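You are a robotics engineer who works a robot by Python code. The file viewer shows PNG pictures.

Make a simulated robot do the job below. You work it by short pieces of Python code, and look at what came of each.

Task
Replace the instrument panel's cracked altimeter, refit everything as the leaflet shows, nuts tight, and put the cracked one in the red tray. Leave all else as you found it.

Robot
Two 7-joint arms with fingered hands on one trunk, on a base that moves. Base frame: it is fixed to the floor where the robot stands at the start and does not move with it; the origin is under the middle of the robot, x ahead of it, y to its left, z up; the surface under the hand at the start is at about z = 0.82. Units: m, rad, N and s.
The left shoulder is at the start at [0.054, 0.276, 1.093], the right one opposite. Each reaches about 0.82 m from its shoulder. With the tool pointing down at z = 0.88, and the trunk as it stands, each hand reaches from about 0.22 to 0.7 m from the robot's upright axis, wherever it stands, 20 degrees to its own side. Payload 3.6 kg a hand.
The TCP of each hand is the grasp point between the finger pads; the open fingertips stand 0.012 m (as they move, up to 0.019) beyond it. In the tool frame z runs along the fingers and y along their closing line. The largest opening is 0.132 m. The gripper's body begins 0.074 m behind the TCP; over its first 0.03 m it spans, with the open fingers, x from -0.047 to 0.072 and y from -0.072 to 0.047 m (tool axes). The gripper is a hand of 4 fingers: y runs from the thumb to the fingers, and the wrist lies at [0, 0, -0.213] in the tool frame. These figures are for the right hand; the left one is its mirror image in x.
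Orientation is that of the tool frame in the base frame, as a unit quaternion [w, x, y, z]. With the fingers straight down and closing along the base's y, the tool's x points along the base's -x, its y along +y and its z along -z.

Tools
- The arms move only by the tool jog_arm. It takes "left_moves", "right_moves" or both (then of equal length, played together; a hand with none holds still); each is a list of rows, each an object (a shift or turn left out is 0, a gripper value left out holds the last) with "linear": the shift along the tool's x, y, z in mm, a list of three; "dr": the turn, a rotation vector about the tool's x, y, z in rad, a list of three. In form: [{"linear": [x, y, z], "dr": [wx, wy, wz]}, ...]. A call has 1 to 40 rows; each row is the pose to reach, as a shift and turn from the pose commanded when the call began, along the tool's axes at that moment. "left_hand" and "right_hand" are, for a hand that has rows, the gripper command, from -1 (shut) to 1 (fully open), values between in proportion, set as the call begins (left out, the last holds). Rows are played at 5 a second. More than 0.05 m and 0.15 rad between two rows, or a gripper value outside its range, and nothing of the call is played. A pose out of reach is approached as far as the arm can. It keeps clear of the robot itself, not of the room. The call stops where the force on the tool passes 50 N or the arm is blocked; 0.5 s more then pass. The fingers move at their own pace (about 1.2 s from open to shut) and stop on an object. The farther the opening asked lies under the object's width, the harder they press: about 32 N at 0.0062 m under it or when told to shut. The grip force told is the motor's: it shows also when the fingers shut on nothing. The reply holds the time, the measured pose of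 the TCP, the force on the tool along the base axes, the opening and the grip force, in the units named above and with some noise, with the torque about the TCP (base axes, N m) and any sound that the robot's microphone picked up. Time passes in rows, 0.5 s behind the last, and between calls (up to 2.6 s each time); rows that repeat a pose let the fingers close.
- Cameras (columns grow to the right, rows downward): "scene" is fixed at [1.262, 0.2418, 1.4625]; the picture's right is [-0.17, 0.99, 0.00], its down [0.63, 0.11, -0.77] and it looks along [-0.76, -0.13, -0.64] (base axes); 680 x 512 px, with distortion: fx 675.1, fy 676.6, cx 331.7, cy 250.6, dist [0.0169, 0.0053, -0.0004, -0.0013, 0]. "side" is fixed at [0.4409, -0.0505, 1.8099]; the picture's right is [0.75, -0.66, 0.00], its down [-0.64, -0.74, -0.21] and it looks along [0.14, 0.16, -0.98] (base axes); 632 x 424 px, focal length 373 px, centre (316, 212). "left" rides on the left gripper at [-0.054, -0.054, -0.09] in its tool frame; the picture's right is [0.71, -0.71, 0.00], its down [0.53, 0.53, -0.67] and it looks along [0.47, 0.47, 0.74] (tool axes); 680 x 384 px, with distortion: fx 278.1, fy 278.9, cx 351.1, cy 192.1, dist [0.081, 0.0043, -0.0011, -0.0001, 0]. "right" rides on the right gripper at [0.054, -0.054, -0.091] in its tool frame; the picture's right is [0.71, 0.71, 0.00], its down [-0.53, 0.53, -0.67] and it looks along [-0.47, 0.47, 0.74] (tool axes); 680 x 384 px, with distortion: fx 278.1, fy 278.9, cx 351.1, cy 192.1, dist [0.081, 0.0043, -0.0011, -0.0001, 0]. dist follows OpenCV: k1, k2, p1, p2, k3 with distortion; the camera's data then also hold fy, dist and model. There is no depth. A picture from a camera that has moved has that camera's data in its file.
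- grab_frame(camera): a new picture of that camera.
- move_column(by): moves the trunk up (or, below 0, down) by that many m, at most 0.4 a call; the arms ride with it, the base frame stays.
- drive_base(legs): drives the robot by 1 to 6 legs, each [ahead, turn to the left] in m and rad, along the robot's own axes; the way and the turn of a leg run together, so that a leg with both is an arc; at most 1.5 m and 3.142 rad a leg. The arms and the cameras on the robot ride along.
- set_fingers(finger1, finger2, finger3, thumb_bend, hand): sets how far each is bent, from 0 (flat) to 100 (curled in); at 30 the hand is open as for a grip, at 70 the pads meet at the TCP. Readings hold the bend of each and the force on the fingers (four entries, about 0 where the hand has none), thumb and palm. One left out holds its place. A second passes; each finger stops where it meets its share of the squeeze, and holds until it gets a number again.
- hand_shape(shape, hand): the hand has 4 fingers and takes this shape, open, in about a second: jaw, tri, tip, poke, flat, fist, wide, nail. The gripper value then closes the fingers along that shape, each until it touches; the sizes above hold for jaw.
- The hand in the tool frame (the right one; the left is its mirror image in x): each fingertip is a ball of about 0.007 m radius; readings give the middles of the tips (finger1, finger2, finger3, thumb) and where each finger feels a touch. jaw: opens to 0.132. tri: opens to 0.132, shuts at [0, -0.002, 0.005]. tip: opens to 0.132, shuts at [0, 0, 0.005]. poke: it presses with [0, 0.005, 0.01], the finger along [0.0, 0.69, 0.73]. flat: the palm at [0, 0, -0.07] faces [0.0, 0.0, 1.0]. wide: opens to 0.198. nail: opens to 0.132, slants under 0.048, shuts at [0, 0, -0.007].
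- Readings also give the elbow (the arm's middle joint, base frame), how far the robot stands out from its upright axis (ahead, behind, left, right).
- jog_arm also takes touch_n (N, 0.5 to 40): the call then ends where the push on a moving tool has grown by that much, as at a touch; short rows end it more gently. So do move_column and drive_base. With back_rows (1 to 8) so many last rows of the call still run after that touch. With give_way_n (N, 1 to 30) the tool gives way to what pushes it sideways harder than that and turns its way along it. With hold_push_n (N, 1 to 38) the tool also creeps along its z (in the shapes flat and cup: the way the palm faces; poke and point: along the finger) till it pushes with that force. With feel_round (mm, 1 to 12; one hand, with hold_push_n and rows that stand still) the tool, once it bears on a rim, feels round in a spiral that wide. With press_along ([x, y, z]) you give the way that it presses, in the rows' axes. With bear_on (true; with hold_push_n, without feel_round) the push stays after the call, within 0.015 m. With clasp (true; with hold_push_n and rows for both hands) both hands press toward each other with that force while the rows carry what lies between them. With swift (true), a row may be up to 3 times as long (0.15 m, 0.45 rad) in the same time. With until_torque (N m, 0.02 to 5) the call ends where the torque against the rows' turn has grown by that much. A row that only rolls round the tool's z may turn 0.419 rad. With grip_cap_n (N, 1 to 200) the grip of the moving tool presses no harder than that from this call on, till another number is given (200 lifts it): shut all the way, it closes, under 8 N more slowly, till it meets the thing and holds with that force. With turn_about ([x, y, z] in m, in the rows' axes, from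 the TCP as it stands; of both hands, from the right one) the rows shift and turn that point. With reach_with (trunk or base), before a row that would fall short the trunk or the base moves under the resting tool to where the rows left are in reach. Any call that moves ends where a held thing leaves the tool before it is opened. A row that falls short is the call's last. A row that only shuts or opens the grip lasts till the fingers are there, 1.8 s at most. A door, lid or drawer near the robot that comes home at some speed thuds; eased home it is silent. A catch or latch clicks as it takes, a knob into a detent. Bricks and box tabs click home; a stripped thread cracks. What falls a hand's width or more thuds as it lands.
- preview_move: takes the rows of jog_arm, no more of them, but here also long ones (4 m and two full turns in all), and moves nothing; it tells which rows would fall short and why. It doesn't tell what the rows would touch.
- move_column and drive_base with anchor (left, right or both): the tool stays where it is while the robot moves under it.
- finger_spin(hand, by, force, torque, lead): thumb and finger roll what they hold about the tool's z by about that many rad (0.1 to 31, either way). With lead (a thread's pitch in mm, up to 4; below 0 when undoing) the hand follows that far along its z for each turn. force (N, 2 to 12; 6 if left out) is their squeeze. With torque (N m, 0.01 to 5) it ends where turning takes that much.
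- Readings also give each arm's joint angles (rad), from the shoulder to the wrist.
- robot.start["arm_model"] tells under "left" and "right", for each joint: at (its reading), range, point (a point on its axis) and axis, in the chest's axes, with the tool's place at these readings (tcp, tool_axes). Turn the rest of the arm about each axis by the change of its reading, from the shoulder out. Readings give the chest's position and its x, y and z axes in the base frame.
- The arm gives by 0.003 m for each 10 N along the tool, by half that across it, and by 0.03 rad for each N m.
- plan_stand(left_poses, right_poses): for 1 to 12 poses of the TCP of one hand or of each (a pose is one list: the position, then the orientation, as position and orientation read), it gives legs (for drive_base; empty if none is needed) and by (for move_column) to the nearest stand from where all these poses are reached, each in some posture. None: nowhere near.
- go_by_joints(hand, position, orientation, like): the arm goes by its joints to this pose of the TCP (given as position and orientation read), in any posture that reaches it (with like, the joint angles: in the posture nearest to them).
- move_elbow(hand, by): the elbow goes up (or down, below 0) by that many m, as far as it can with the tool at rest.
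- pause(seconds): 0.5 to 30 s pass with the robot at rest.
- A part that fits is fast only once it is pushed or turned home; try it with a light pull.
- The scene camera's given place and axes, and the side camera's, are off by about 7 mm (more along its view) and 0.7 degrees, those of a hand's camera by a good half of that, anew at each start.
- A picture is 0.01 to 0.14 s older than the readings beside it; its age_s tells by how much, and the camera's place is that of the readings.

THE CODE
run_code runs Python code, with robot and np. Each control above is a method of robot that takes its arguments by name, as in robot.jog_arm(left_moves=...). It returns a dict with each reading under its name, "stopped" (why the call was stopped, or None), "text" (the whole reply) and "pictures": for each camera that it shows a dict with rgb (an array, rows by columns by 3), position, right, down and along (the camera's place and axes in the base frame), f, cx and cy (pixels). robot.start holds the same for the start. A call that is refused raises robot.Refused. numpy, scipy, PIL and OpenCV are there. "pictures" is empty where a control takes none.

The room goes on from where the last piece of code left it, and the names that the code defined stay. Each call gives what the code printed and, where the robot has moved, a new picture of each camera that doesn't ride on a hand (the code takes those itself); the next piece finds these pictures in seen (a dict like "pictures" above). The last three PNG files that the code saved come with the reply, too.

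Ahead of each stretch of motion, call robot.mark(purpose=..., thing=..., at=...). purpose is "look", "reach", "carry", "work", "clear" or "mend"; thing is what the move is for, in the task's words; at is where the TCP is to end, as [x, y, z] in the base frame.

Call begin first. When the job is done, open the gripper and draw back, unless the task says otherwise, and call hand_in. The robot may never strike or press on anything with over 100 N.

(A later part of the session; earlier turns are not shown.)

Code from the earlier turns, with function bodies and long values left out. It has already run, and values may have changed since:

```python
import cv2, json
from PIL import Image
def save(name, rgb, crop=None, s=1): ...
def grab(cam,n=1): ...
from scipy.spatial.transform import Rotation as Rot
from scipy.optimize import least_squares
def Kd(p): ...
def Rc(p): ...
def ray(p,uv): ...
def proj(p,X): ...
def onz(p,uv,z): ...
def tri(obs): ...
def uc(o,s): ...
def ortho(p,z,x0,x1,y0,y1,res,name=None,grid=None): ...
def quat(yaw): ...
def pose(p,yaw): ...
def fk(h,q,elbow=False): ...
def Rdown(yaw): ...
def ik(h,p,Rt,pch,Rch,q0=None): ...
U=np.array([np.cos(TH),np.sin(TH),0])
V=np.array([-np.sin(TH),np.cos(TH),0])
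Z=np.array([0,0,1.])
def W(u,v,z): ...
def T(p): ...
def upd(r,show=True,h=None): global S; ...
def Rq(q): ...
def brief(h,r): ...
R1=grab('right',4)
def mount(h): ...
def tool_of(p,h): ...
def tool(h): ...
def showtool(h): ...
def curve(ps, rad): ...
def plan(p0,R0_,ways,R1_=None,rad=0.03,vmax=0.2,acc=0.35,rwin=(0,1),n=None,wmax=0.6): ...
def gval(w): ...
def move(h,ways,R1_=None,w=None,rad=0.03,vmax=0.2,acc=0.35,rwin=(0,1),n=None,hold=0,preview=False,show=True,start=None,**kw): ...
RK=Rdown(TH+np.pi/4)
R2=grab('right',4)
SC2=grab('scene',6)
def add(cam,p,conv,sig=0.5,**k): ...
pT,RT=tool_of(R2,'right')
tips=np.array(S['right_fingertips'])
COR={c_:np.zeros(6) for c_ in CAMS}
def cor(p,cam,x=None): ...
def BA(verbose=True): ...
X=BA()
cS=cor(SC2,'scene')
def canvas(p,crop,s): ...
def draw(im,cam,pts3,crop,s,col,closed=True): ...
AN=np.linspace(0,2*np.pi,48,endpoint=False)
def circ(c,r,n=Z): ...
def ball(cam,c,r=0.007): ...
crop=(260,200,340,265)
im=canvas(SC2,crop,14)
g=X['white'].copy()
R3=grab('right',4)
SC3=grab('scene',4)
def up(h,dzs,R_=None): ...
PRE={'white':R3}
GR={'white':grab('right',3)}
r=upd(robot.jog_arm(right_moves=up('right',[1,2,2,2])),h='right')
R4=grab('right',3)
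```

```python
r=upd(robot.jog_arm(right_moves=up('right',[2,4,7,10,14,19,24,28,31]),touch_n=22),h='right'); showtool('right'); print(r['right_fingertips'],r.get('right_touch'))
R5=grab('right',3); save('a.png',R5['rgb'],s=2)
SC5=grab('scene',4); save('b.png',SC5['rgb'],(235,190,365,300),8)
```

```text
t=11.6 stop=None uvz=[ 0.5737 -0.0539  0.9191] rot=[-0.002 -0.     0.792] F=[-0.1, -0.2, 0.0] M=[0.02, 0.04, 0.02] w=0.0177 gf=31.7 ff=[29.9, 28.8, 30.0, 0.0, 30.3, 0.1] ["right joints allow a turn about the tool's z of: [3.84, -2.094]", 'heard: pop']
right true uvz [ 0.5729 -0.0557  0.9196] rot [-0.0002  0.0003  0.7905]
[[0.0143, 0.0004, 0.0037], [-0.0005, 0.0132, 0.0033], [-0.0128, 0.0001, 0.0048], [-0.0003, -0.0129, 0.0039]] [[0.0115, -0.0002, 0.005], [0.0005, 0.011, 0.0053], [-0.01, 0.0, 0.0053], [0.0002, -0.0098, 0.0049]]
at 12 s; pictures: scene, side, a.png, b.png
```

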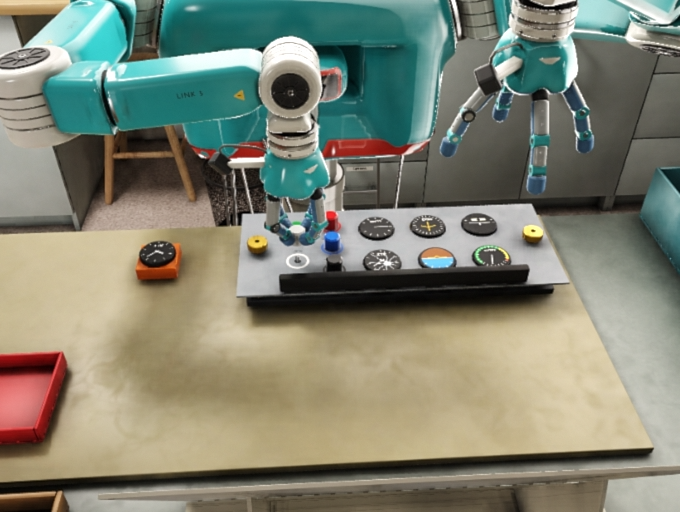

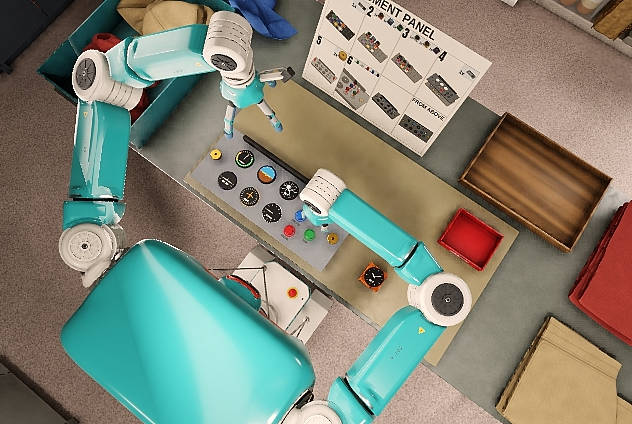

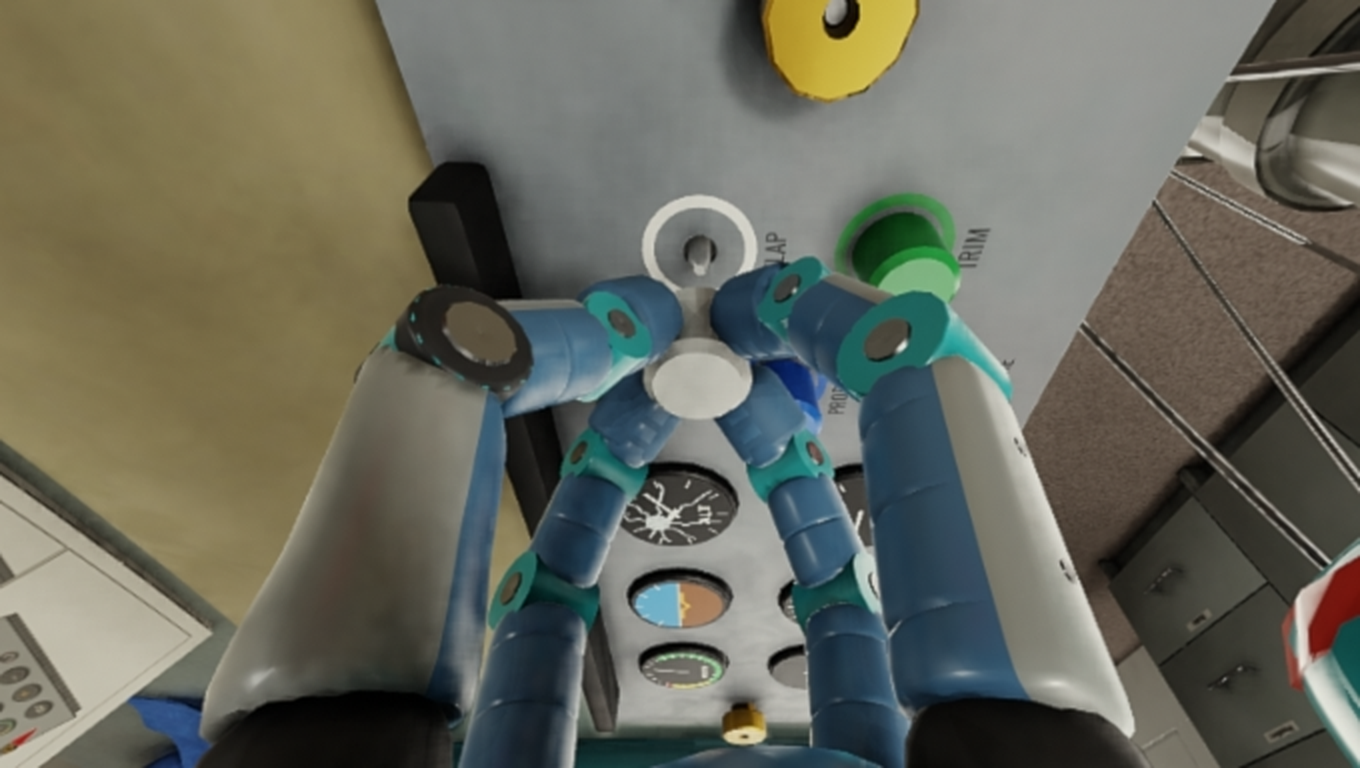

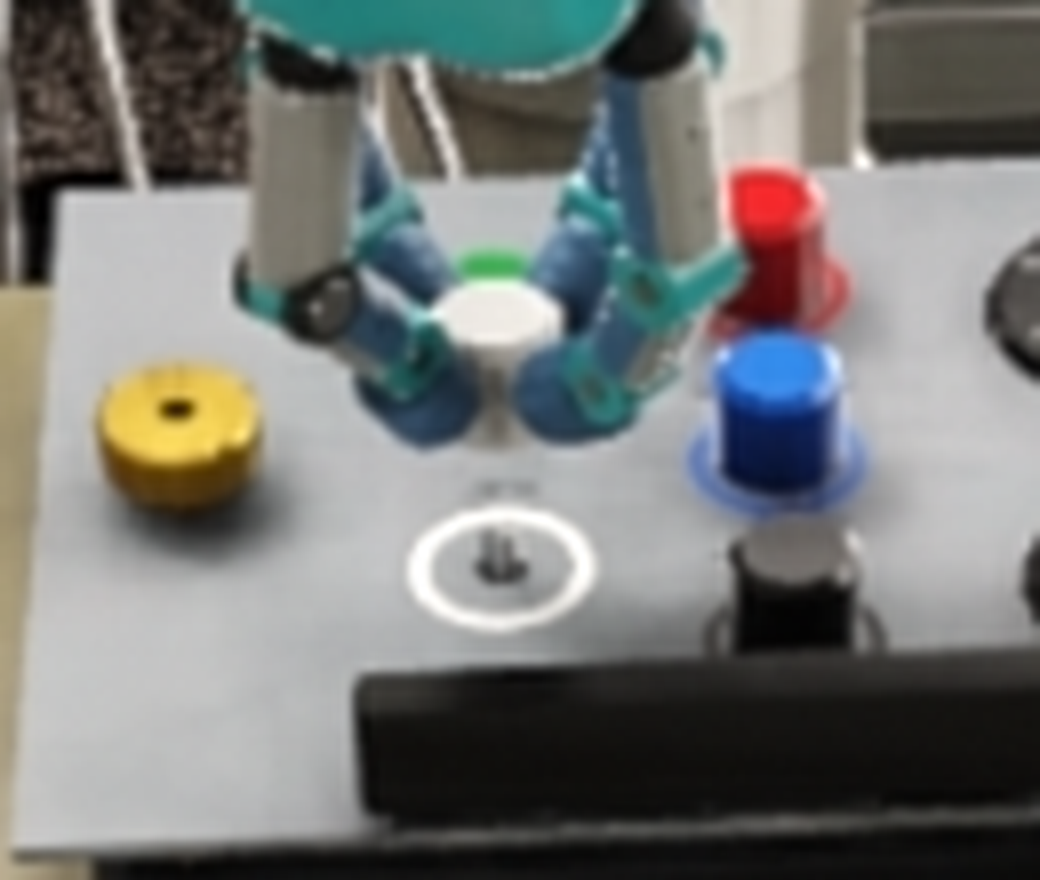

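```python
UPP={'white':R5}
SPOT={'white':(0.705,-0.235),'green':(0.64,-0.265),'red':(0.64,-0.20),'blue':(0.77,-0.20),'black':(0.705,-0.17)}
u_,v_=SPOT['white']
robot.mark(purpose='carry',thing='white knob',at=list(W(u_,v_,0.846)))
r=move('right',[W(u_,v_,0.925),W(u_,v_,0.858)],RK,rad=0.05)
r=upd(robot.jog_arm(right_moves=up('right',-np.arange(2,24,2.)),touch_n=2),h='right'); showtool('right')
R6=grab('right',3); save('a.png',R6['rgb'],(250,90,450,270),5)
```

```text
t=14.0 stop=None uvz=[ 0.705  -0.2345  0.8563] rot=[-0.002 -0.     0.792] F=[0.2, 0.2, -0.1] M=[-0.01, 0.01, 0.02] w=0.0177 gf=31.8 ff=[29.8, 29.3, 30.2, 0.0, 30.0, 0.0] ["right joints allow a turn about the tool's z of: [4.363, -1.571]"]
right true uvz [ 0.7045 -0.2347  0.8576] rot [-0.0004  0.0003  0.7906]
t=15.8 stop=stopped in row 7 (right hand): the force on the tool changed by as much as was asked; the commanded pose now lies on the row's line, as far along as the tool got uvz=[ 0.7055 -0.234   0.8481] rot=[-0.002 -0.002  0.788] F=[0.3, -0.4, 2.6] M=[0.0, 0.01, 0.01] w=0.0177 gf=31.9 ff=[37.3, 28.2, 32.4, 0.0, 28.5, 0.0] ["right joints allow a turn about the tool's z of: [4.363, -1.571]", "stopped in row 7 (right hand): the force on the tool changed by as much as was asked; the commanded pose now lies on the row's line, as far along as the tool got"]
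right true uvz [ 0.7052 -0.234   0.8501] rot [ 0.0022 -0.0011  0.7909]
at 16 s; pictures: scene, side, a.png
```

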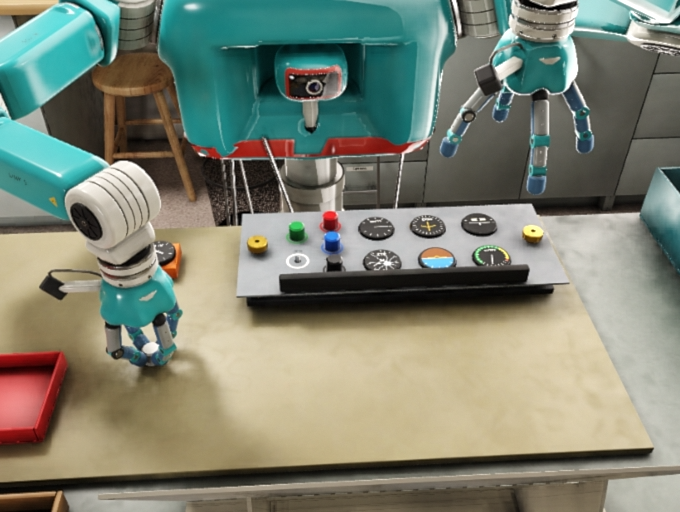

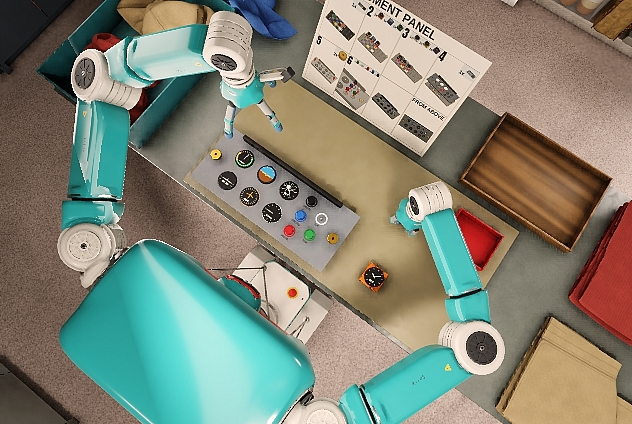

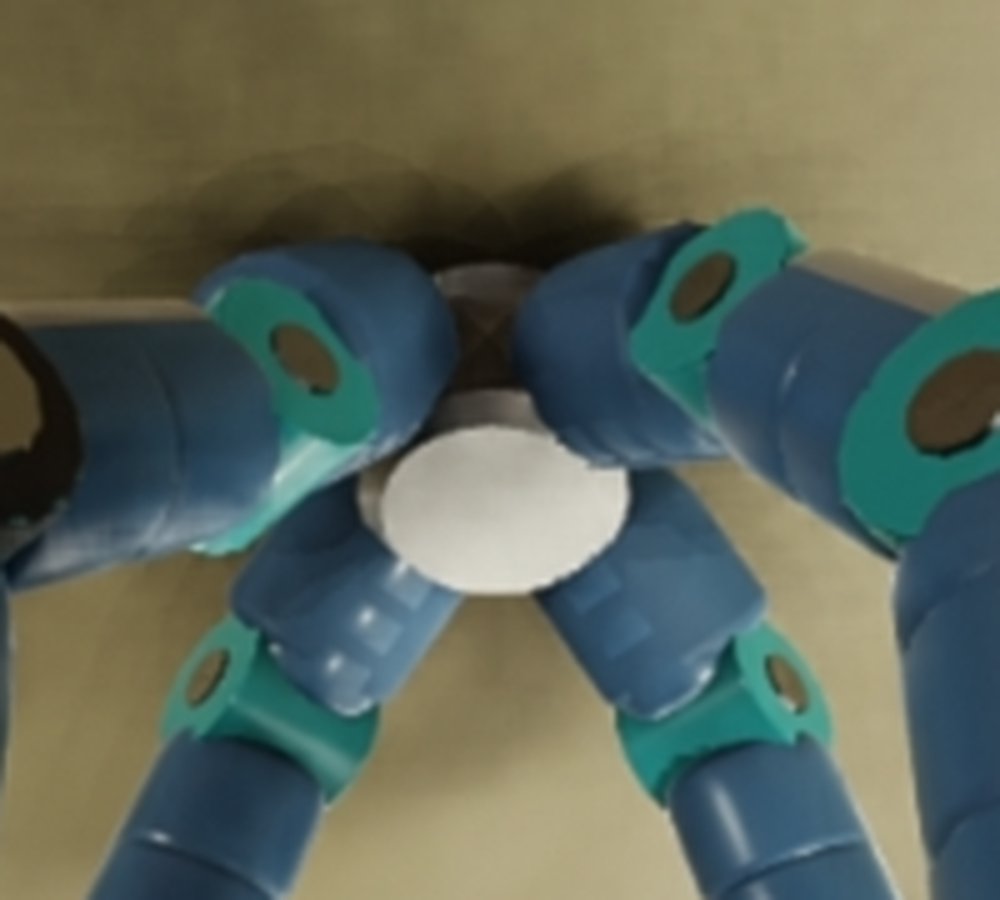

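```python
def plan(p0,R0_,ways,R1_=None,rad=0.03,vmax=0.22,acc=0.4,rwin=(0,1),n=None,wmax=0.65,slow0=(0,0),slow1=(0,0)):
    C=curve([p0]+list(ways),rad); s=np.r_[0,np.cumsum(np.linalg.norm(np.diff(C,axis=0),axis=1))]; Ls=max(s[-1],1e-6)
    rv=np.zeros(3) if R1_ is None else Rot.from_matrix(R0_.T@R1_).as_rotvec(); ang=np.linalg.norm(rv)
    ss=np.linspace(0,Ls,400); ds=ss[1]; v=np.full(400,vmax)
    if slow0[0]: v[ss<slow0[0]]=slow0[1]
    if slow1[0]: v[ss>Ls-slow1[0]]=slow1[1]
    v[0]=v[-1]=0
    for i in range(1,400): v[i]=min(v[i],np.sqrt(v[i-1]**2+2*acc*ds))
    for i in range(398,-1,-1): v[i]=min(v[i],np.sqrt(v[i+1]**2+2*acc*ds))
    tt=np.r_[0,np.cumsum(2*ds/(v[1:]+v[:-1]))]
    Tt=max(tt[-1],ang/wmax*1.25/(rwin[1]-rwin[0]),0.2); N=n or int(np.ceil(Tt/0.2-1e-6))
    def prof(t,ta):
        v=1/(1-ta); return v*t*t/(2*ta) if t<ta else (1-v*(1-t)**2/(2*ta) if t>1-ta else v*(t-ta/2))
    rows=[]
    for k in range(1,N+1):
        t=k/N; sk=np.interp(t*tt[-1],tt,ss)
        p=np.array([np.interp(sk,s,C[:,j]) for j in range(3)]); tr=np.clip((t-rwin[0])/(rwin[1]-rwin[0]),0,1)
        rows.append({'linear':[float(x) for x in R0_.T@(p-p0)*1000],'dr':[float(x) for x in rv*prof(tr,0.2)]})
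    return rows
def move(h,ways,R1_=None,w=None,rad=0.03,vmax=0.22,acc=0.4,rwin=(0,1),n=None,hold=0,first=0,preview=False,show=True,start=None,slow0=(0,0),slow1=(0,0),**kw):
    p0,R0_=tool(h) if start is None else start
    rows=[{'linear':[0,0,0]}]*first+plan(p0,R0_,ways,R1_,rad,vmax,acc,rwin,n,slow0=slow0,slow1=slow1); rows+= [rows[-1]]*hold
    if preview:
        print(len(rows),robot.preview_move(**{h+'_moves':rows})['text']); return
    args={h+'_moves':rows}
    if w is not None: args[h+'_hand']=gval(w)
    r=upd(robot.jog_arm(**args,**kw),show,h)
    if show: showtool(h)
    return r
def atz(p,z): return np.array([p[0],p[1],z])
PARK={}
def grip_to(h,w,**kw): return upd(robot.jog_arm(**{h+'_moves':[{'linear':[0,0,0]}],h+'_hand':gval(w)},**kw),h=h)
robot.mark(purpose='clear',thing='white knob',at=list(W(u_,v_,0.85)))
grip_to('right',0.033); PARK['white']=grab('right',3)
p0=tool('right')[0]; g=atz(X['green'],0.8845)
robot.mark(purpose='reach',thing='green knob',at=list(g))
r=move('right',[atz(p0,0.925),atz(g,0.925),g],RK,rad=[0.045,0.022],slow0=(0.012,0.08),slow1=(0.022,0.05))
PRE['green']=grab('right',4)
save('a.png',PARK['white']['rgb'],(250,90,450,270),4);save('b.png',PRE['green']['rgb'],(250,90,450,270),4)
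```

```text
t=17.0 stop=None uvz=[ 0.7055 -0.2344  0.8483] rot=[-0.004 -0.     0.79 ] F=[0.0, 0.1, 0.0] M=[-0.01, -0.03, 0.01] w=0.0344 gf=0.0 ff=[0.0, 0.0, 0.0, 0.0, 0.0, 0.0] ["right joints allow a turn about the tool's z of: [4.363, -1.571]"]
t=20.0 stop=None uvz=[ 0.5248 -0.0522  0.8828] rot=[-0.006 -0.005  0.781] F=[0.2, 0.5, 1.0] M=[-0.03, 0.01, 0.02] w=0.0333 gf=0.0 ff=[0.0, 0.0, 0.0, 0.1, 0.0, 0.1] ["right joints allow a turn about the tool's z of: [3.665, -2.269]"]
right true uvz [ 0.5226 -0.0518  0.8823] rot [-0.0028 -0.0044  0.782 ]
at 20 s; pictures: scene, side, a.png, b.png
```

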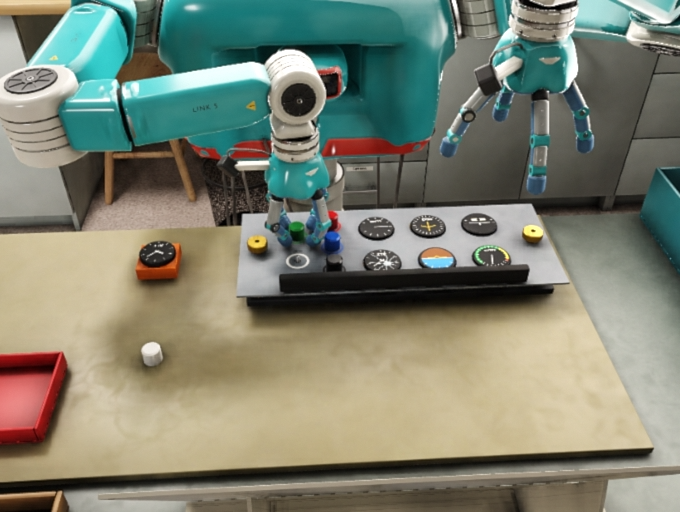

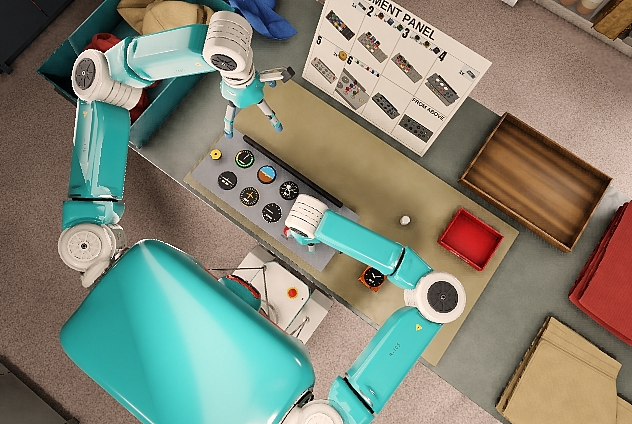

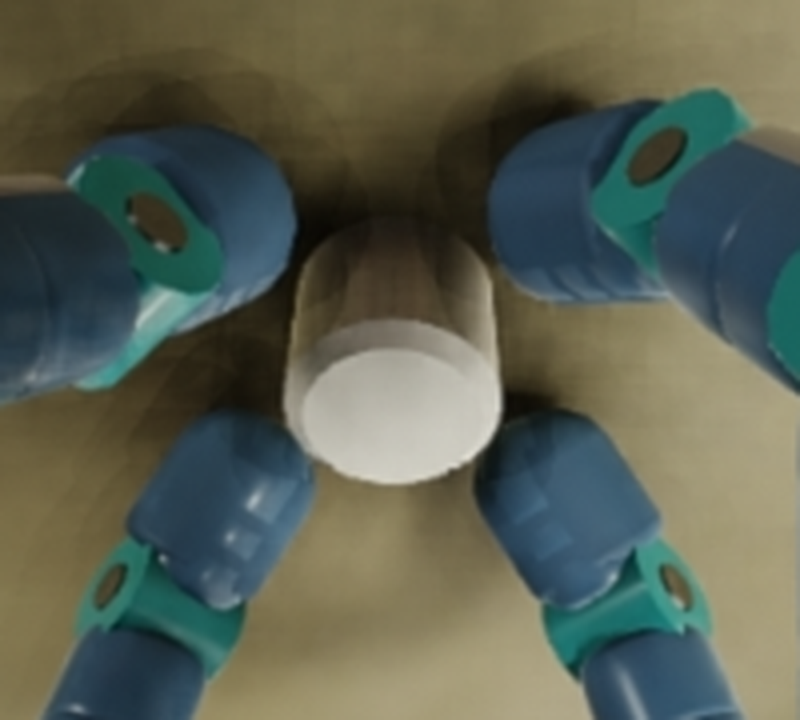

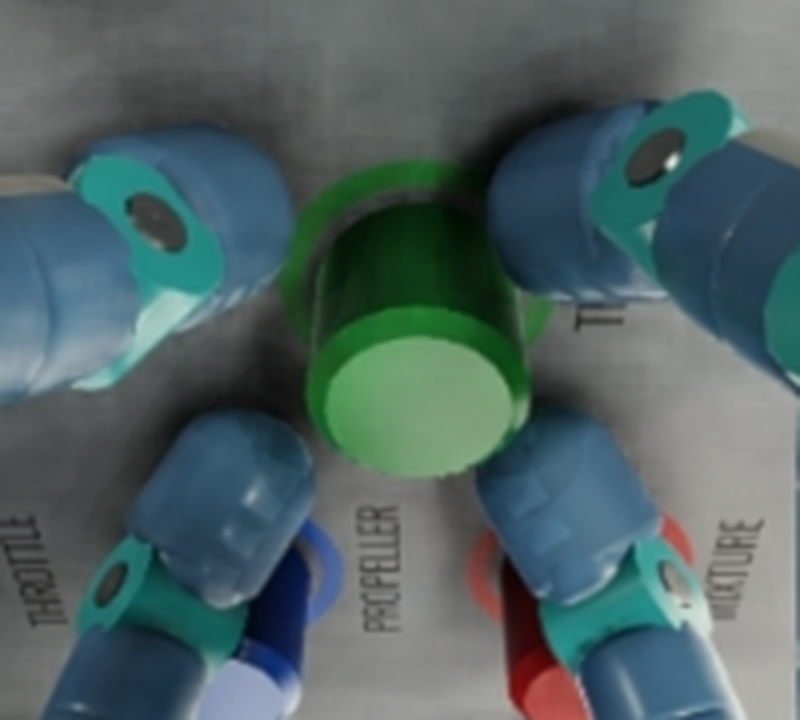

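```python
from scipy.ndimage import map_coordinates, gaussian_filter
def efit(p,cam,model,x0,rng=(4,2.5,1.5),sig=0.6,prior=None,crop=None,s=5,name=None,minE=3):
    # model(x)-> list of (points Nx3, tangent-neighbour points Nx3)
    c_=cor(p,cam); im=np.stack([gaussian_filter(p['rgb'][...,k].astype(float),sig) for k in range(3)],-1)
    im=np.sqrt(im+8)*16
    x=np.array(x0,float)
    for R_ in rng:
        P_,Q_=[np.vstack(z) for z in zip(*model(x))]
        uv=proj(c_,P_); t=proj(c_,Q_)-uv; t/=np.linalg.norm(t,axis=1)[:,None]; nn=np.c_[-t[:,1],t[:,0]]
        o=np.arange(-R_-.5,R_+.51,.125); G=uv[:,None]+nn[:,None]*o[None,:,None]
        prof=np.stack([map_coordinates(im[...,k],[G[...,1],G[...,0]],order=3,mode='nearest') for k in range(3)],-1)
        gr=np.linalg.norm(prof[:,8:]-prof[:,:-8],axis=2); oo=o[4:-4]
        j=np.argmax(gr*np.exp(-.5*(oo/(R_*1.2))**2),1); ok=(j>0)&(j<len(oo)-1)&(gr[np.arange(len(j)),j]>minE)
        E=uv+nn*oo[j][:,None]
        def f(x_):
            P2=np.vstack([m[0] for m in model(x_)]); r_=((proj(c_,P2)-E)*nn).sum(1)[ok]
            return r_ if prior is None else np.r_[r_,prior(x_)]
        so=least_squares(f,x,loss='cauchy',f_scale=0.35,x_scale=0.001); x=so.x
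    res=so.fun[:ok.sum()]
    if name:
        if crop is None:
            m=uv.mean(0); crop=(int(m[0]-60),int(m[1]-55),int(m[0]+60),int(m[1]+55))
        cv=canvas(p,crop,s)
        for m in model(x): draw(cv,c_,m[0],crop,s,(255,0,255),False)
        for e in E[ok]: cv2.circle(cv,tuple(np.round((e+.5-np.array(crop[:2]))*s).astype(int).tolist()),1,(0,255,255),-1)
        if name=='ret': return x,float(np.median(np.abs(res))),cv
        save(name,cv)
    return x,float(np.median(np.abs(res)))
def arc(c,r,a0,a1,n=24,e1=None,e2=None):
    # angles in degrees in the bench frame: 0=+u, 90=+v
    e1=U if e1 is None else e1; e2=V if e2 is None else e2
    an=np.radians(np.linspace(a0,a1,n)); f=lambda an:c+r*(np.outer(np.cos(an),e1)+np.outer(np.sin(an),e2))
    return f(an),f(an+0.01)
# free fit on the open-hand picture of white: x=u,v,z, r_top, r_body, chamfer, height
def mk(x):
    c=W(*x[:3]); return [arc(c,x[3],0,350,36),arc(c-Z*x[5],x[4],-170,-10),arc(c-Z*x[6],x[4],-130,-50,14)]
pr=lambda x:[(x[4]-0.011)*1e5]
outs=[]
for nm,p,x0 in [('white',R3,[.5731,-.0535,.8876]),('green',PRE['green'],[.5212,-.0534,.8876]),('park',PARK['white'],[.7052,-.2335,.8527]),('hover',R2,[.5731,-.0535,.8876])]:
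    x,e,cv=efit(p,'right',mk,x0+[.009,.011,.002,.02],prior=pr,name='ret'); print(nm,x*1000,e); outs.append(cv)
save('a.png',np.vstack([np.hstack(outs[:2]),np.hstack(outs[2:])]))
```

```text
white [572.1972 -55.4001 890.9307   8.9242  11.       1.8591  22.3253] 0.12633017957843828
green [519.9849 -54.4034 889.7841   9.0481  11.       2.0191  19.7019] 0.11113984802401065
park [ 704.2189 -234.5795  856.1862    8.9256   11.        1.8054   19.2358] 0.12396160192412736
hover [573.3753 -54.8559 891.3024   9.1113  11.       2.2506  23.7293] 0.12331355670189327
at 20 s; pictures: a.png
```

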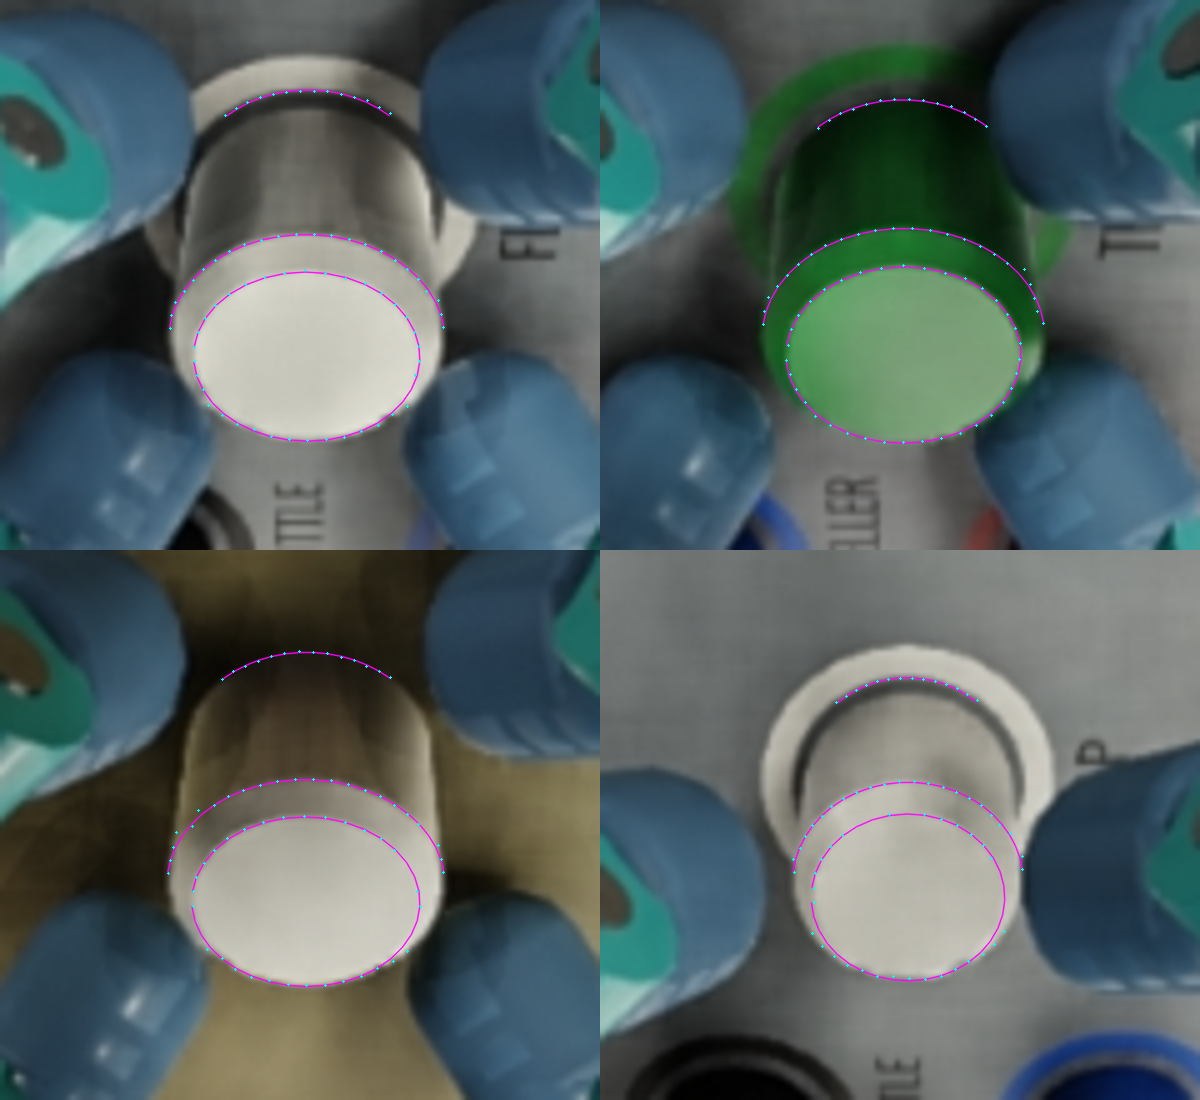

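```python
def knobfit(p,u,v,z,name=None,rng=(5,2.5,1.5)):
    def m(x):
        c=W(x[0],x[1],z); return [arc(c,.009,0,350,36),arc(c-Z*.002,.011,-170,-10)]
    o=efit(p,'right',m,[u,v],rng=rng,name=name); return o
ZT=0.8905
SEAT={}
for k,uv in [('white',(.5722,-.055)),('green',(.520,-.055))]:
    x,e=knobfit(PRE[k],*uv,ZT); SEAT[k]=x; print(k,x,e)
KOFF=np.array([0.5725,-0.0546])-SEAT['white']; print(KOFF)
PARKUV={'white':knobfit(PARK['white'],.7042,-.234,ZT-.035)[0]}; print(PARKUV)
GT={}
def take_off(k,Rk=RK,zg=0.8845):
    g=W(*(SEAT[k]+KOFF),zg)
    robot.mark(purpose='reach',thing=k+' knob',at=list(g))
    r=move('right',[g],Rk,w=0,n=1,hold=2); print(r.get('right_touch'))
    GR[k]=grab('right',2); GT[k]=tool('right'); p0=GT[k][0]
    robot.mark(purpose='work',thing=k+' knob',at=list(atz(p0,0.92)))
    return r
def carry_to_mat(k,Rk=RK):
    p0=tool('right')[0]; u_,v_=SPOT[k]
    robot.mark(purpose='carry',thing=k+' knob',at=list(W(u_,v_,0.85)))
    r=move('right',[atz(p0,0.932),W(u_,v_,0.932),W(u_,v_,0.8545)],Rk,rad=[0.02,0.045],slow0=(0.018,0.035),slow1=(0.01,0.05))
    assert r['stopped'] is None and r['right_grip_width']>0.014
    r=upd(robot.jog_arm(right_moves=up('right',-np.arange(1.5,12,1.5)),touch_n=1.5),h='right'); showtool('right')
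    assert r['stopped']
    robot.mark(purpose='clear',thing=k+' knob',at=list(W(u_,v_,0.85)))
    grip_to('right',0.033); PARK[k]=grab('right',3); t_=T(tool('right')[0])
    PARKUV[k],e,cv=knobfit(PARK[k],t_[0],t_[1],ZT-.035,name='ret'); print('park',k,PARKUV[k],e); return cv
def go_knob(k,Rk=RK,zg=0.8845,w=None):
    p0=tool('right')[0]; x0=T(X[k])[:2]+np.array([-.0007,-.0011]); g=W(*x0,zg+0.001)
    robot.mark(purpose='reach',thing=k+' knob',at=list(g))
    r=move('right',[atz(p0,0.925),atz(g,0.925),g],Rk,w=w,rad=[0.045,0.022],slow0=(0.012,0.08),slow1=(0.022,0.05))
    PRE[k]=grab('right',4); SEAT[k],e,cv=knobfit(PRE[k],*(x0-KOFF),ZT,name='ret'); print('seat',k,SEAT[k],e); return cv
take_off('green'); c1_=carry_to_mat('green'); c2_=go_knob('red'); save('a.png',np.hstack([c1_,c2_]))
```

```text
white [ 0.5722 -0.055 ] 0.12711326232693046
green [ 0.52  -0.055] 0.12734645962117463
[0.0003 0.0004]
{'white': array([ 0.7042, -0.234 ])}
t=21.1 stop=None uvz=[ 0.5214 -0.0547  0.8846] rot=[-0.006 -0.005  0.781] F=[0.6, 0.3, 2.3] M=[-0.03, 0.02, -0.01] w=0.0176 gf=32.0 ff=[9.9, 9.7, 10.0, 0.0, 9.1, 0.1] ["right joints allow a turn about the tool's z of: [3.665, -2.269]"]
right true uvz [ 0.5203 -0.0554  0.8845] rot [-0.0014 -0.0027  0.7818]
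[[0.0113, 0.0, 0.0067], [0.0, 0.0114, 0.0061], [-0.0103, 0.0006, 0.0065], [-0.0002, -0.0104, 0.0058]]
t=24.0 stop=None uvz=[ 0.6407 -0.2637  0.8548] rot=[-0.     0.004  0.785] F=[0.2, -0.5, -0.3] M=[0.02, 0.0, 0.01] w=0.0201 gf=31.4 ff=[28.0, 25.5, 26.4, 0.0, 30.0, 0.1] ["right joints allow a turn about the tool's z of: [4.363, -1.571]", 'heard: pop']
right true uvz [ 0.6409 -0.2645  0.8561] rot [-0.0009  0.0039  0.7857]
t=25.5 stop=stopped in row 5 (right hand): the force on the tool changed by as much as was asked; the commanded pose now lies on the row's line, as far along as the tool got uvz=[ 0.6403 -0.2646  0.8516] rot=[-0.002  0.002  0.785] F=[0.1, 0.4, 2.8] M=[-0.01, 0.06, -0.02] w=0.0201 gf=31.9 ff=[28.3, 25.7, 26.8, 0.0, 30.3, 0.0] ["right joints allow a turn about the tool's z of: [4.363, -1.571]", "stopped in row 5 (right hand): the force on the tool changed by as much as was asked; the commanded pose now lies on the row's line, as far along as the tool got"]
right true uvz [ 0.64   -0.2645  0.8512] rot [-0.0012  0.0026  0.787 ]
t=26.6 stop=None uvz=[ 0.6417 -0.2644  0.8505] rot=[-0.002  0.002  0.785] F=[1.2, 0.0, -0.7] M=[0.0, -0.05, -0.01] w=0.0324 gf=0.1 ff=[0.0, 0.0, 0.0, 0.0, 0.1, 0.1] ["right joints allow a turn about the tool's z of: [4.363, -1.571]"]
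park green [ 0.6401 -0.266 ] 0.22414950527645272
t=29.6 stop=None uvz=[ 0.4988 -0.0073  0.8874] rot=[-0.002  0.002  0.785] F=[-0.3, 0.0, -0.1] M=[0.0, 0.05, -0.01] w=0.0322 gf=0.0 ff=[0.0, 0.0, 0.1, 0.2, 0.1, 0.0] ["right joints allow a turn about the tool's z of: [3.491, -2.443]"]
right true uvz [ 0.4992 -0.007   0.8849] rot [-0.0013  0.0029  0.7873]
seat red [ 0.4979 -0.0064] 0.5773796046477191
at 30 s; pictures: scene, side, a.png
```

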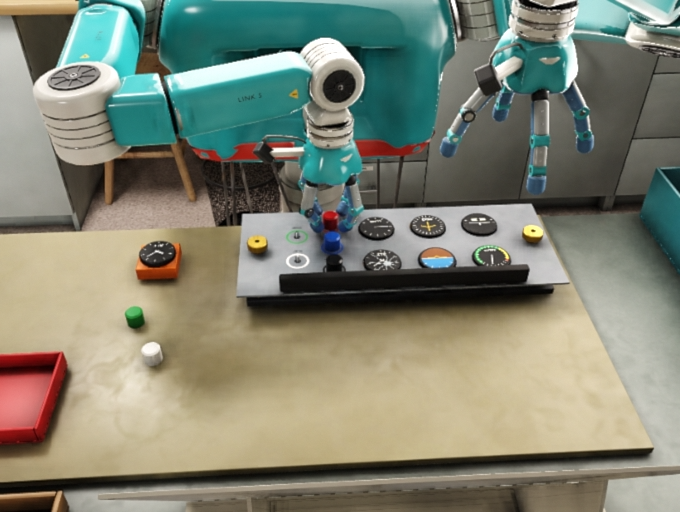

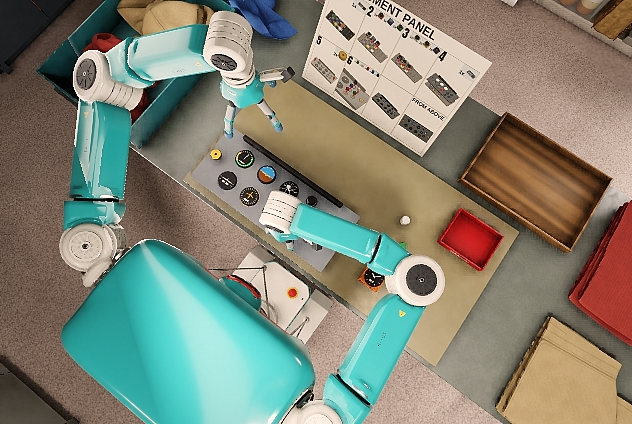

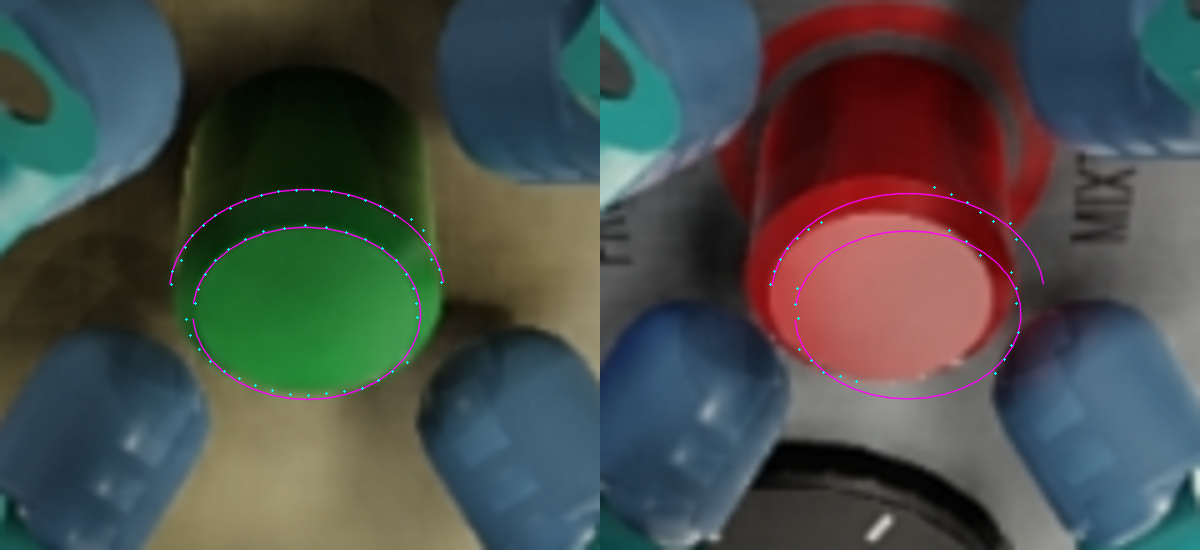

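```python
def escore(p,cam,model,xs,sig=0.8):
    c_=cor(p,cam); im=np.sqrt(np.stack([gaussian_filter(p['rgb'][...,k].astype(float),sig) for k in range(3)],-1)+8)*16
    gy,gx=np.gradient(im,axis=(0,1)); out=[]
    for x in xs:
        P_,Q_=[np.vstack(z) for z in zip(*model(x))]; uv=proj(c_,P_); t=proj(c_,Q_)-uv; t/=np.linalg.norm(t,axis=1)[:,None]
        cc=[uv[:,1],uv[:,0]]
        g_=np.stack([-t[:,1]*map_coordinates(gx[...,k],cc,order=1)+t[:,0]*map_coordinates(gy[...,k],cc,order=1) for k in range(3)],-1)
        out.append(np.mean(np.sqrt(np.minimum(np.linalg.norm(g_,axis=1),12))))
    return np.array(out)
def knobfit(p,u,v,z,name=None,R_=0.004):
    def m(x):
        c=W(x[0],x[1],z); return [arc(c,.009,0,350,36),arc(c-Z*.002,.011,-170,-10)]
    xs=[(u+i,v+j) for i in np.arange(-R_,R_+1e-6,.0004) for j in np.arange(-R_,R_+1e-6,.0004)]
    x0=xs[int(np.argmax(escore(p,'right',m,xs)))]
    return efit(p,'right',m,x0,rng=(2,1.5),name=name)
SEAT['red'],e,cv=knobfit(PRE['red'],.498,-.0064,ZT,name='ret'); print(SEAT['red'],e); save('a.png',cv)
print(efit(PRE['red'],'right',mk,list(SEAT['red'])+[ZT,.009,.011,.002,.02],prior=pr,rng=(2,1.5)))
print(efit(PARK['green'],'right',mk,list(PARKUV['green'])+[ZT-.035,.009,.011,.002,.02],prior=pr,rng=(2,1.5)))
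save('b.png',PRE['red']['rgb'],s=2)
```

```text
[ 0.5001 -0.008 ] 0.26974799061198895
(array([ 0.5001, -0.0058,  0.8877,  0.0091,  0.011 ,  0.0021,  0.0198]), 0.1091756255365817)
(array([ 0.6402, -0.2644,  0.8533,  0.009 ,  0.011 ,  0.0019,  0.0198]), 0.0876761033930738)
at 30 s; pictures: a.png, b.png
```

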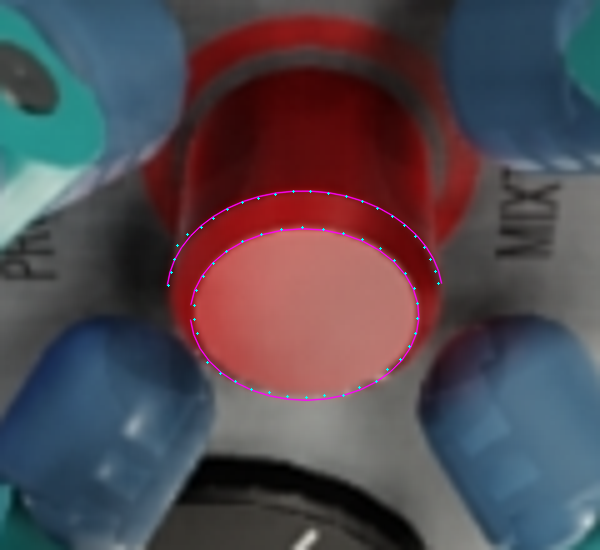

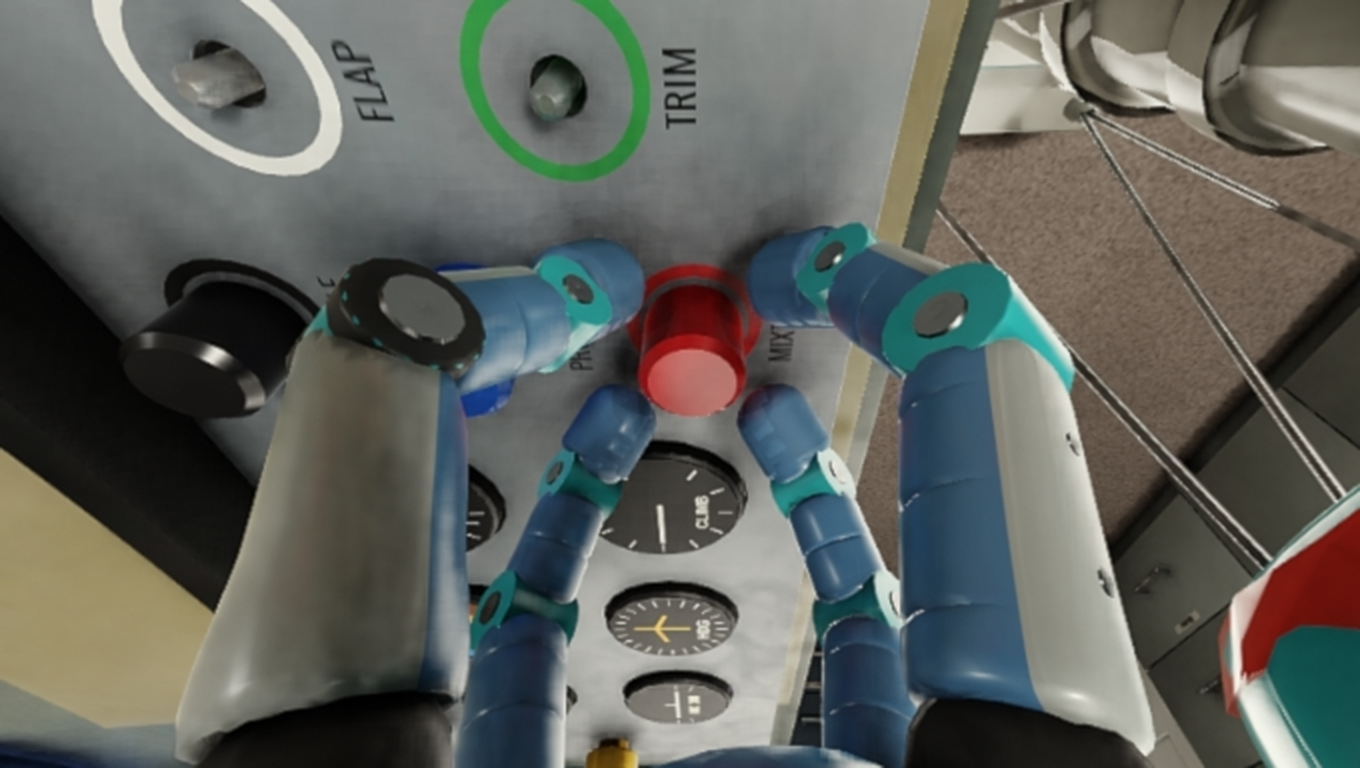

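```python
def mkmask(polys,d=3):
    m=np.zeros((384,680),np.uint8)
    for p in polys: cv2.fillPoly(m,[np.round(np.array(p)/2).astype(np.int32)],1)
    m[368:]=1; m[:3]=1; m[:,:3]=1; m[:,-3:]=1
    return cv2.dilate(m,np.ones((2*d+1,2*d+1),np.uint8))>0
MOPEN=mkmask([[(175,768),(180,700),(250,480),(280,345),(335,262),(380,252),(440,266),(535,255),(580,235),(640,255),(655,300),(600,340),(545,378),(470,395),(470,768)],
[(465,768),(465,600),(510,565),(540,460),(575,400),(620,380),(660,405),(650,450),(622,510),(582,600),(578,650),(565,768)],
[(825,768),(812,620),(800,560),(770,490),(736,425),(745,390),(785,380),(835,435),(855,480),(900,590),(905,768)],
[(900,768),(897,380),(840,335),(765,325),(742,280),(770,238),(860,218),(900,245),(1000,262),(1078,360),(1160,768)]],2)
MSHUT=mkmask([[(200,768),(205,690),(355,355),(420,280),(500,295),(600,275),(685,290),(690,345),(650,390),(520,415),(490,640),(470,768)],[(470,768),(490,600),(560,450),(610,380),(680,420),(645,490),(598,600),(580,768)],[(810,768),(790,590),(750,470),(715,420),(770,360),(835,450),(885,580),(910,768)],[(890,768),(860,400),(720,345),(705,295),(800,252),(945,295),(1015,390),(1140,768)],[(640,285),(760,285),(760,425),(640,425)]],2)
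# panel model
PN=['u0','v0','zp','yaw','kv1','kv2','ku1','ku2','ro','ri','iv0','idv','iu1','iu2','ir','ih','un','uf','kh','vr','vl','nv','nh','nr','nvl']
PM=dict(u0=.5468,v0=.0835,zp=.869,yaw=0,kv1=-.0895,kv2=-.1375,ku1=.048,ku2=.026,ro=.0155,ri=.013,iv0=-.024,idv=.074,iu1=.037,iu2=-.037,ir=.025,ih=.004,un=-.085,uf=.0905,kh=.020,vr=-.216,vl=.216,nv=-.191,nh=.016,nr=.014,nvl=.191)
def pframe(M):
    c,s=np.cos(M['yaw']),np.sin(M['yaw']); e1=U*c+V*s; e2=-U*s+V*c; o=W(M['u0'],M['v0'],M['zp'])
    return (lambda a_,b_,c_=0:o+e1*a_+e2*b_+Z*c_),e1,e2
def kloc(M): return {'red':(-M['ku1'],M['kv1']),'blue':(0,M['kv1']),'black':(M['ku1'],M['kv1']),'green':(-M['ku2'],M['kv2']),'white':(M['ku2'],M['kv2'])}
def line(a_,b_,n):
    t=np.linspace(0,1,n)[:,None]; P_=a_+(b_-a_)*t; return P_,P_+(b_-a_)*1e-3
def panel(M,cam,on,nuts=True):
    Pf,e1,e2=pframe(M); out=[]
    def az(c): d=cam-c; return np.degrees(np.arctan2(d@V,d@U))
    for k,(a_,b_) in kloc(M).items():
        c=Pf(a_,b_); A=az(c)
        if k in on:
            out+=[arc(c,M['ro'],A-80,A+80,16),arc(c,M['ri'],A-70,A+70,12),arc(c+Z*M['kh'],.009,0,345,24),arc(c+Z*(M['kh']-.002),.011,A-75,A+75,14)]
        else: out+=[arc(c,M['ro'],0,348,30),arc(c,M['ri'],0,348,30)]
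    for iu in ('iu1','iu2'):
        for j in range(3):
            c=Pf(M[iu],M['iv0']+j*M['idv'],M['ih']); A=az(c)+180; out.append(arc(c,M['ir'],A-75,A+75,16))
    out.append(line(Pf(M['un'],M['vr']),Pf(M['un'],M['vl']),60)); out.append(line(Pf(M['uf'],M['vr']),Pf(M['uf'],-.17),12))
    if nuts:
        c=Pf(0,M['nv'],M['nh']); A=az(c)+180; out.append(arc(c,M['nr'],A-100,A+100,24))
    return [np.vstack(z) for z in zip(*out)]
def fproj(pos,R_,p,Xw):
    c=(Xw-pos)@R_; z=np.maximum(c[:,2],1e-3); x,y=c[:,0]/z,c[:,1]/z; r2=x*x+y*y; k1,k2,p1,p2,_=p.get('dist',np.zeros(5)); d=1+k1*r2+k2*r2*r2
    return np.c_[p['f']*(x*d+2*p1*x*y+p2*(r2+2*x*x))+p['cx'],p.get('fy',p['f'])*(y*d+p1*(r2+2*y*y)+2*p2*x*y)+p['cy']]
def campose(p,mo,dx):
    R_=Rc(p); pos=np.array(p['position'])+R_@mo[:3]; R_=R_@Rot.from_rotvec(mo[3:]).as_matrix()
    return pos+W(*dx[:3]),Rot.from_rotvec(W(*dx[3:])).as_matrix()@R_
def prep(p):
    if '_im' not in p: p['_im']=np.stack([gaussian_filter(p['rgb'][...,k].astype(float),0.5) for k in range(3)],-1)
    return p['_im']
def assoc(p,pos,R_,P_,Q_,mask,rng,minE=5):
    im=prep(p); uv=fproj(pos,R_,p,P_); t=fproj(pos,R_,p,Q_)-uv; t/=np.linalg.norm(t,axis=1)[:,None]+1e-12; nn=np.c_[-t[:,1],t[:,0]]
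    H_,W_=im.shape[:2]
    ins=(uv[:,0]>2)&(uv[:,0]<W_-3)&(uv[:,1]>2)&(uv[:,1]<H_-3)&(((P_-pos)@R_)[:,2]>0.02)
    if mask is not None: ins[ins]&=~mask[uv[ins,1].round().astype(int),uv[ins,0].round().astype(int)]
    idx=np.where(ins)[0]; o=np.arange(-rng-.5,rng+.51,.125); G=uv[idx,None]+nn[idx,None]*o[None,:,None]
    prof=np.stack([map_coordinates(im[...,k],[G[...,1],G[...,0]],order=3,mode='nearest') for k in range(3)],-1)
    gr=np.linalg.norm(prof[:,8:]-prof[:,:-8],axis=2); oo=o[4:-4]
    j=np.argmax(gr*np.exp(-.5*(oo/(rng*.9))**2),1); ok=(j>0)&(j<len(oo)-1)&(gr[np.arange(len(j)),j]>minE)
    idx=idx[ok]; return idx,uv[idx]+nn[idx]*oo[j[ok]][:,None],nn[idx]
ALLK=['white','green','red','blue','black']
VIEWS=[dict(n='R2',p=R2,on=ALLK,m=MOPEN),dict(n='R3',p=R3,on=ALLK,m=MOPEN),dict(n='R5',p=R5,on=ALLK[1:],m=MSHUT),dict(n='green',p=PRE['green'],on=ALLK[1:],m=MOPEN),dict(n='red',p=PRE['red'],on=ALLK[2:],m=MOPEN)]
for v in VIEWS: v['dx']=np.zeros(6)
def joint(VIEWS,rngs=(5,4,3,2,1.5,1.5),free=None):
    free=free or [k for k in PN if k not in('v0','vr','vl','nvl')]
    M0=dict(PM)
    for rng in rngs:
        for v in VIEWS:
            pos,R_=campose(v['p'],COR['right'],v['dx']); v['cam']=pos; P_,Q_=panel(PM,pos,v['on'],v.get('nuts',True)); v['as']=assoc(v['p'],pos,R_,P_,Q_,v['m'],rng)
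        nf=len(free); mo0=COR['right'].copy()
        def f(x):
            M=dict(PM); M.update(zip(free,x[:nf])); res=[]; mo=np.r_[mo0[:3],x[nf:nf+3]]
            for i,v in enumerate(VIEWS):
                dx=x[nf+3+6*i:nf+9+6*i]; pos,R_=campose(v['p'],mo,dx); idx,E,nn=v['as']
                r_=((fproj(pos,R_,v['p'],panel(M,v['cam'],v['on'],v.get('nuts',True))[0][idx])-E)*nn).sum(1)/0.4
                res.append(np.sign(r_)*np.sqrt(np.log1p(r_**2))); res.append(dx/np.array([.001]*3+[.003]*3))
            res.append([(M[k]-M0[k])/(0.01 if k in('u0','zp','yaw') else 0.002) for k in free]); res.append(mo[3:]/0.008)
            return np.concatenate(res)
        s=least_squares(f,np.r_[[PM[k] for k in free],mo0[3:],np.concatenate([v['dx'] for v in VIEWS])],x_scale=0.001,max_nfev=12)
        PM.update(zip(free,s.x[:nf])); COR['right']=np.r_[mo0[:3],s.x[nf:nf+3]]
        for i,v in enumerate(VIEWS): v['dx']=s.x[nf+3+6*i:nf+9+6*i]
    print({k:round(float(x)*1000,2) for k,x in PM.items()},COR['right'])
    for v in VIEWS: print(v['n'],v['dx']*1000,len(v['as'][0]))
def showview(v,name,s=2):
    crop=(0,0,680,384); cv=canvas(v['p'],crop,s); pos,R_=campose(v['p'],COR['right'],v['dx'])
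    for e in fproj(pos,R_,v['p'],panel(PM,pos,v['on'],v.get('nuts',True))[0][v['as'][0]]): cv2.circle(cv,tuple(np.round((e+.5)*s).astype(int).tolist()),1,(255,0,255),-1)
    save(name,cv)
COR_BA=dict(COR)
joint(VIEWS); showview(VIEWS[0],'a.png'); showview(VIEWS[3],'b.png'); showview(VIEWS[4],'c.png')
```

```text
{'u0': 547.28, 'v0': 83.5, 'zp': 868.89, 'yaw': 1.01, 'kv1': -90.26, 'kv2': -138.12, 'ku1': 47.83, 'ku2': 25.92, 'ro': 15.38, 'ri': 12.4, 'iv0': -25.41, 'idv': 74.24, 'iu1': 37.04, 'iu2': -36.89, 'ir': 23.38, 'ih': 4.27, 'un': -84.64, 'uf': 89.22, 'kh': 20.72, 'vr': -216.0, 'vl': 216.0, 'nv': -191.75, 'nh': 14.3, 'nr': 13.39, 'nvl': 191.0} [ 0.0014 -0.0006  0.0041  0.003  -0.0068  0.0022]
R2 [-0.7556 -0.3958  0.1809  0.6469 -0.7448  0.4916] 231
R3 [ 0.767  -0.0092  0.2401 -1.7217  0.3777  1.1567] 157
R5 [ 0.0124  1.6127 -1.2811  0.2592 -0.0904 -1.556 ] 170
green [ 1.0241 -0.189  -0.0974  0.6134  0.7786 -1.0356] 154
red [-1.0155 -0.0222  0.9686 -0.2027 -0.8401  0.0735] 260
at 30 s; pictures: a.png, b.png, c.png
```

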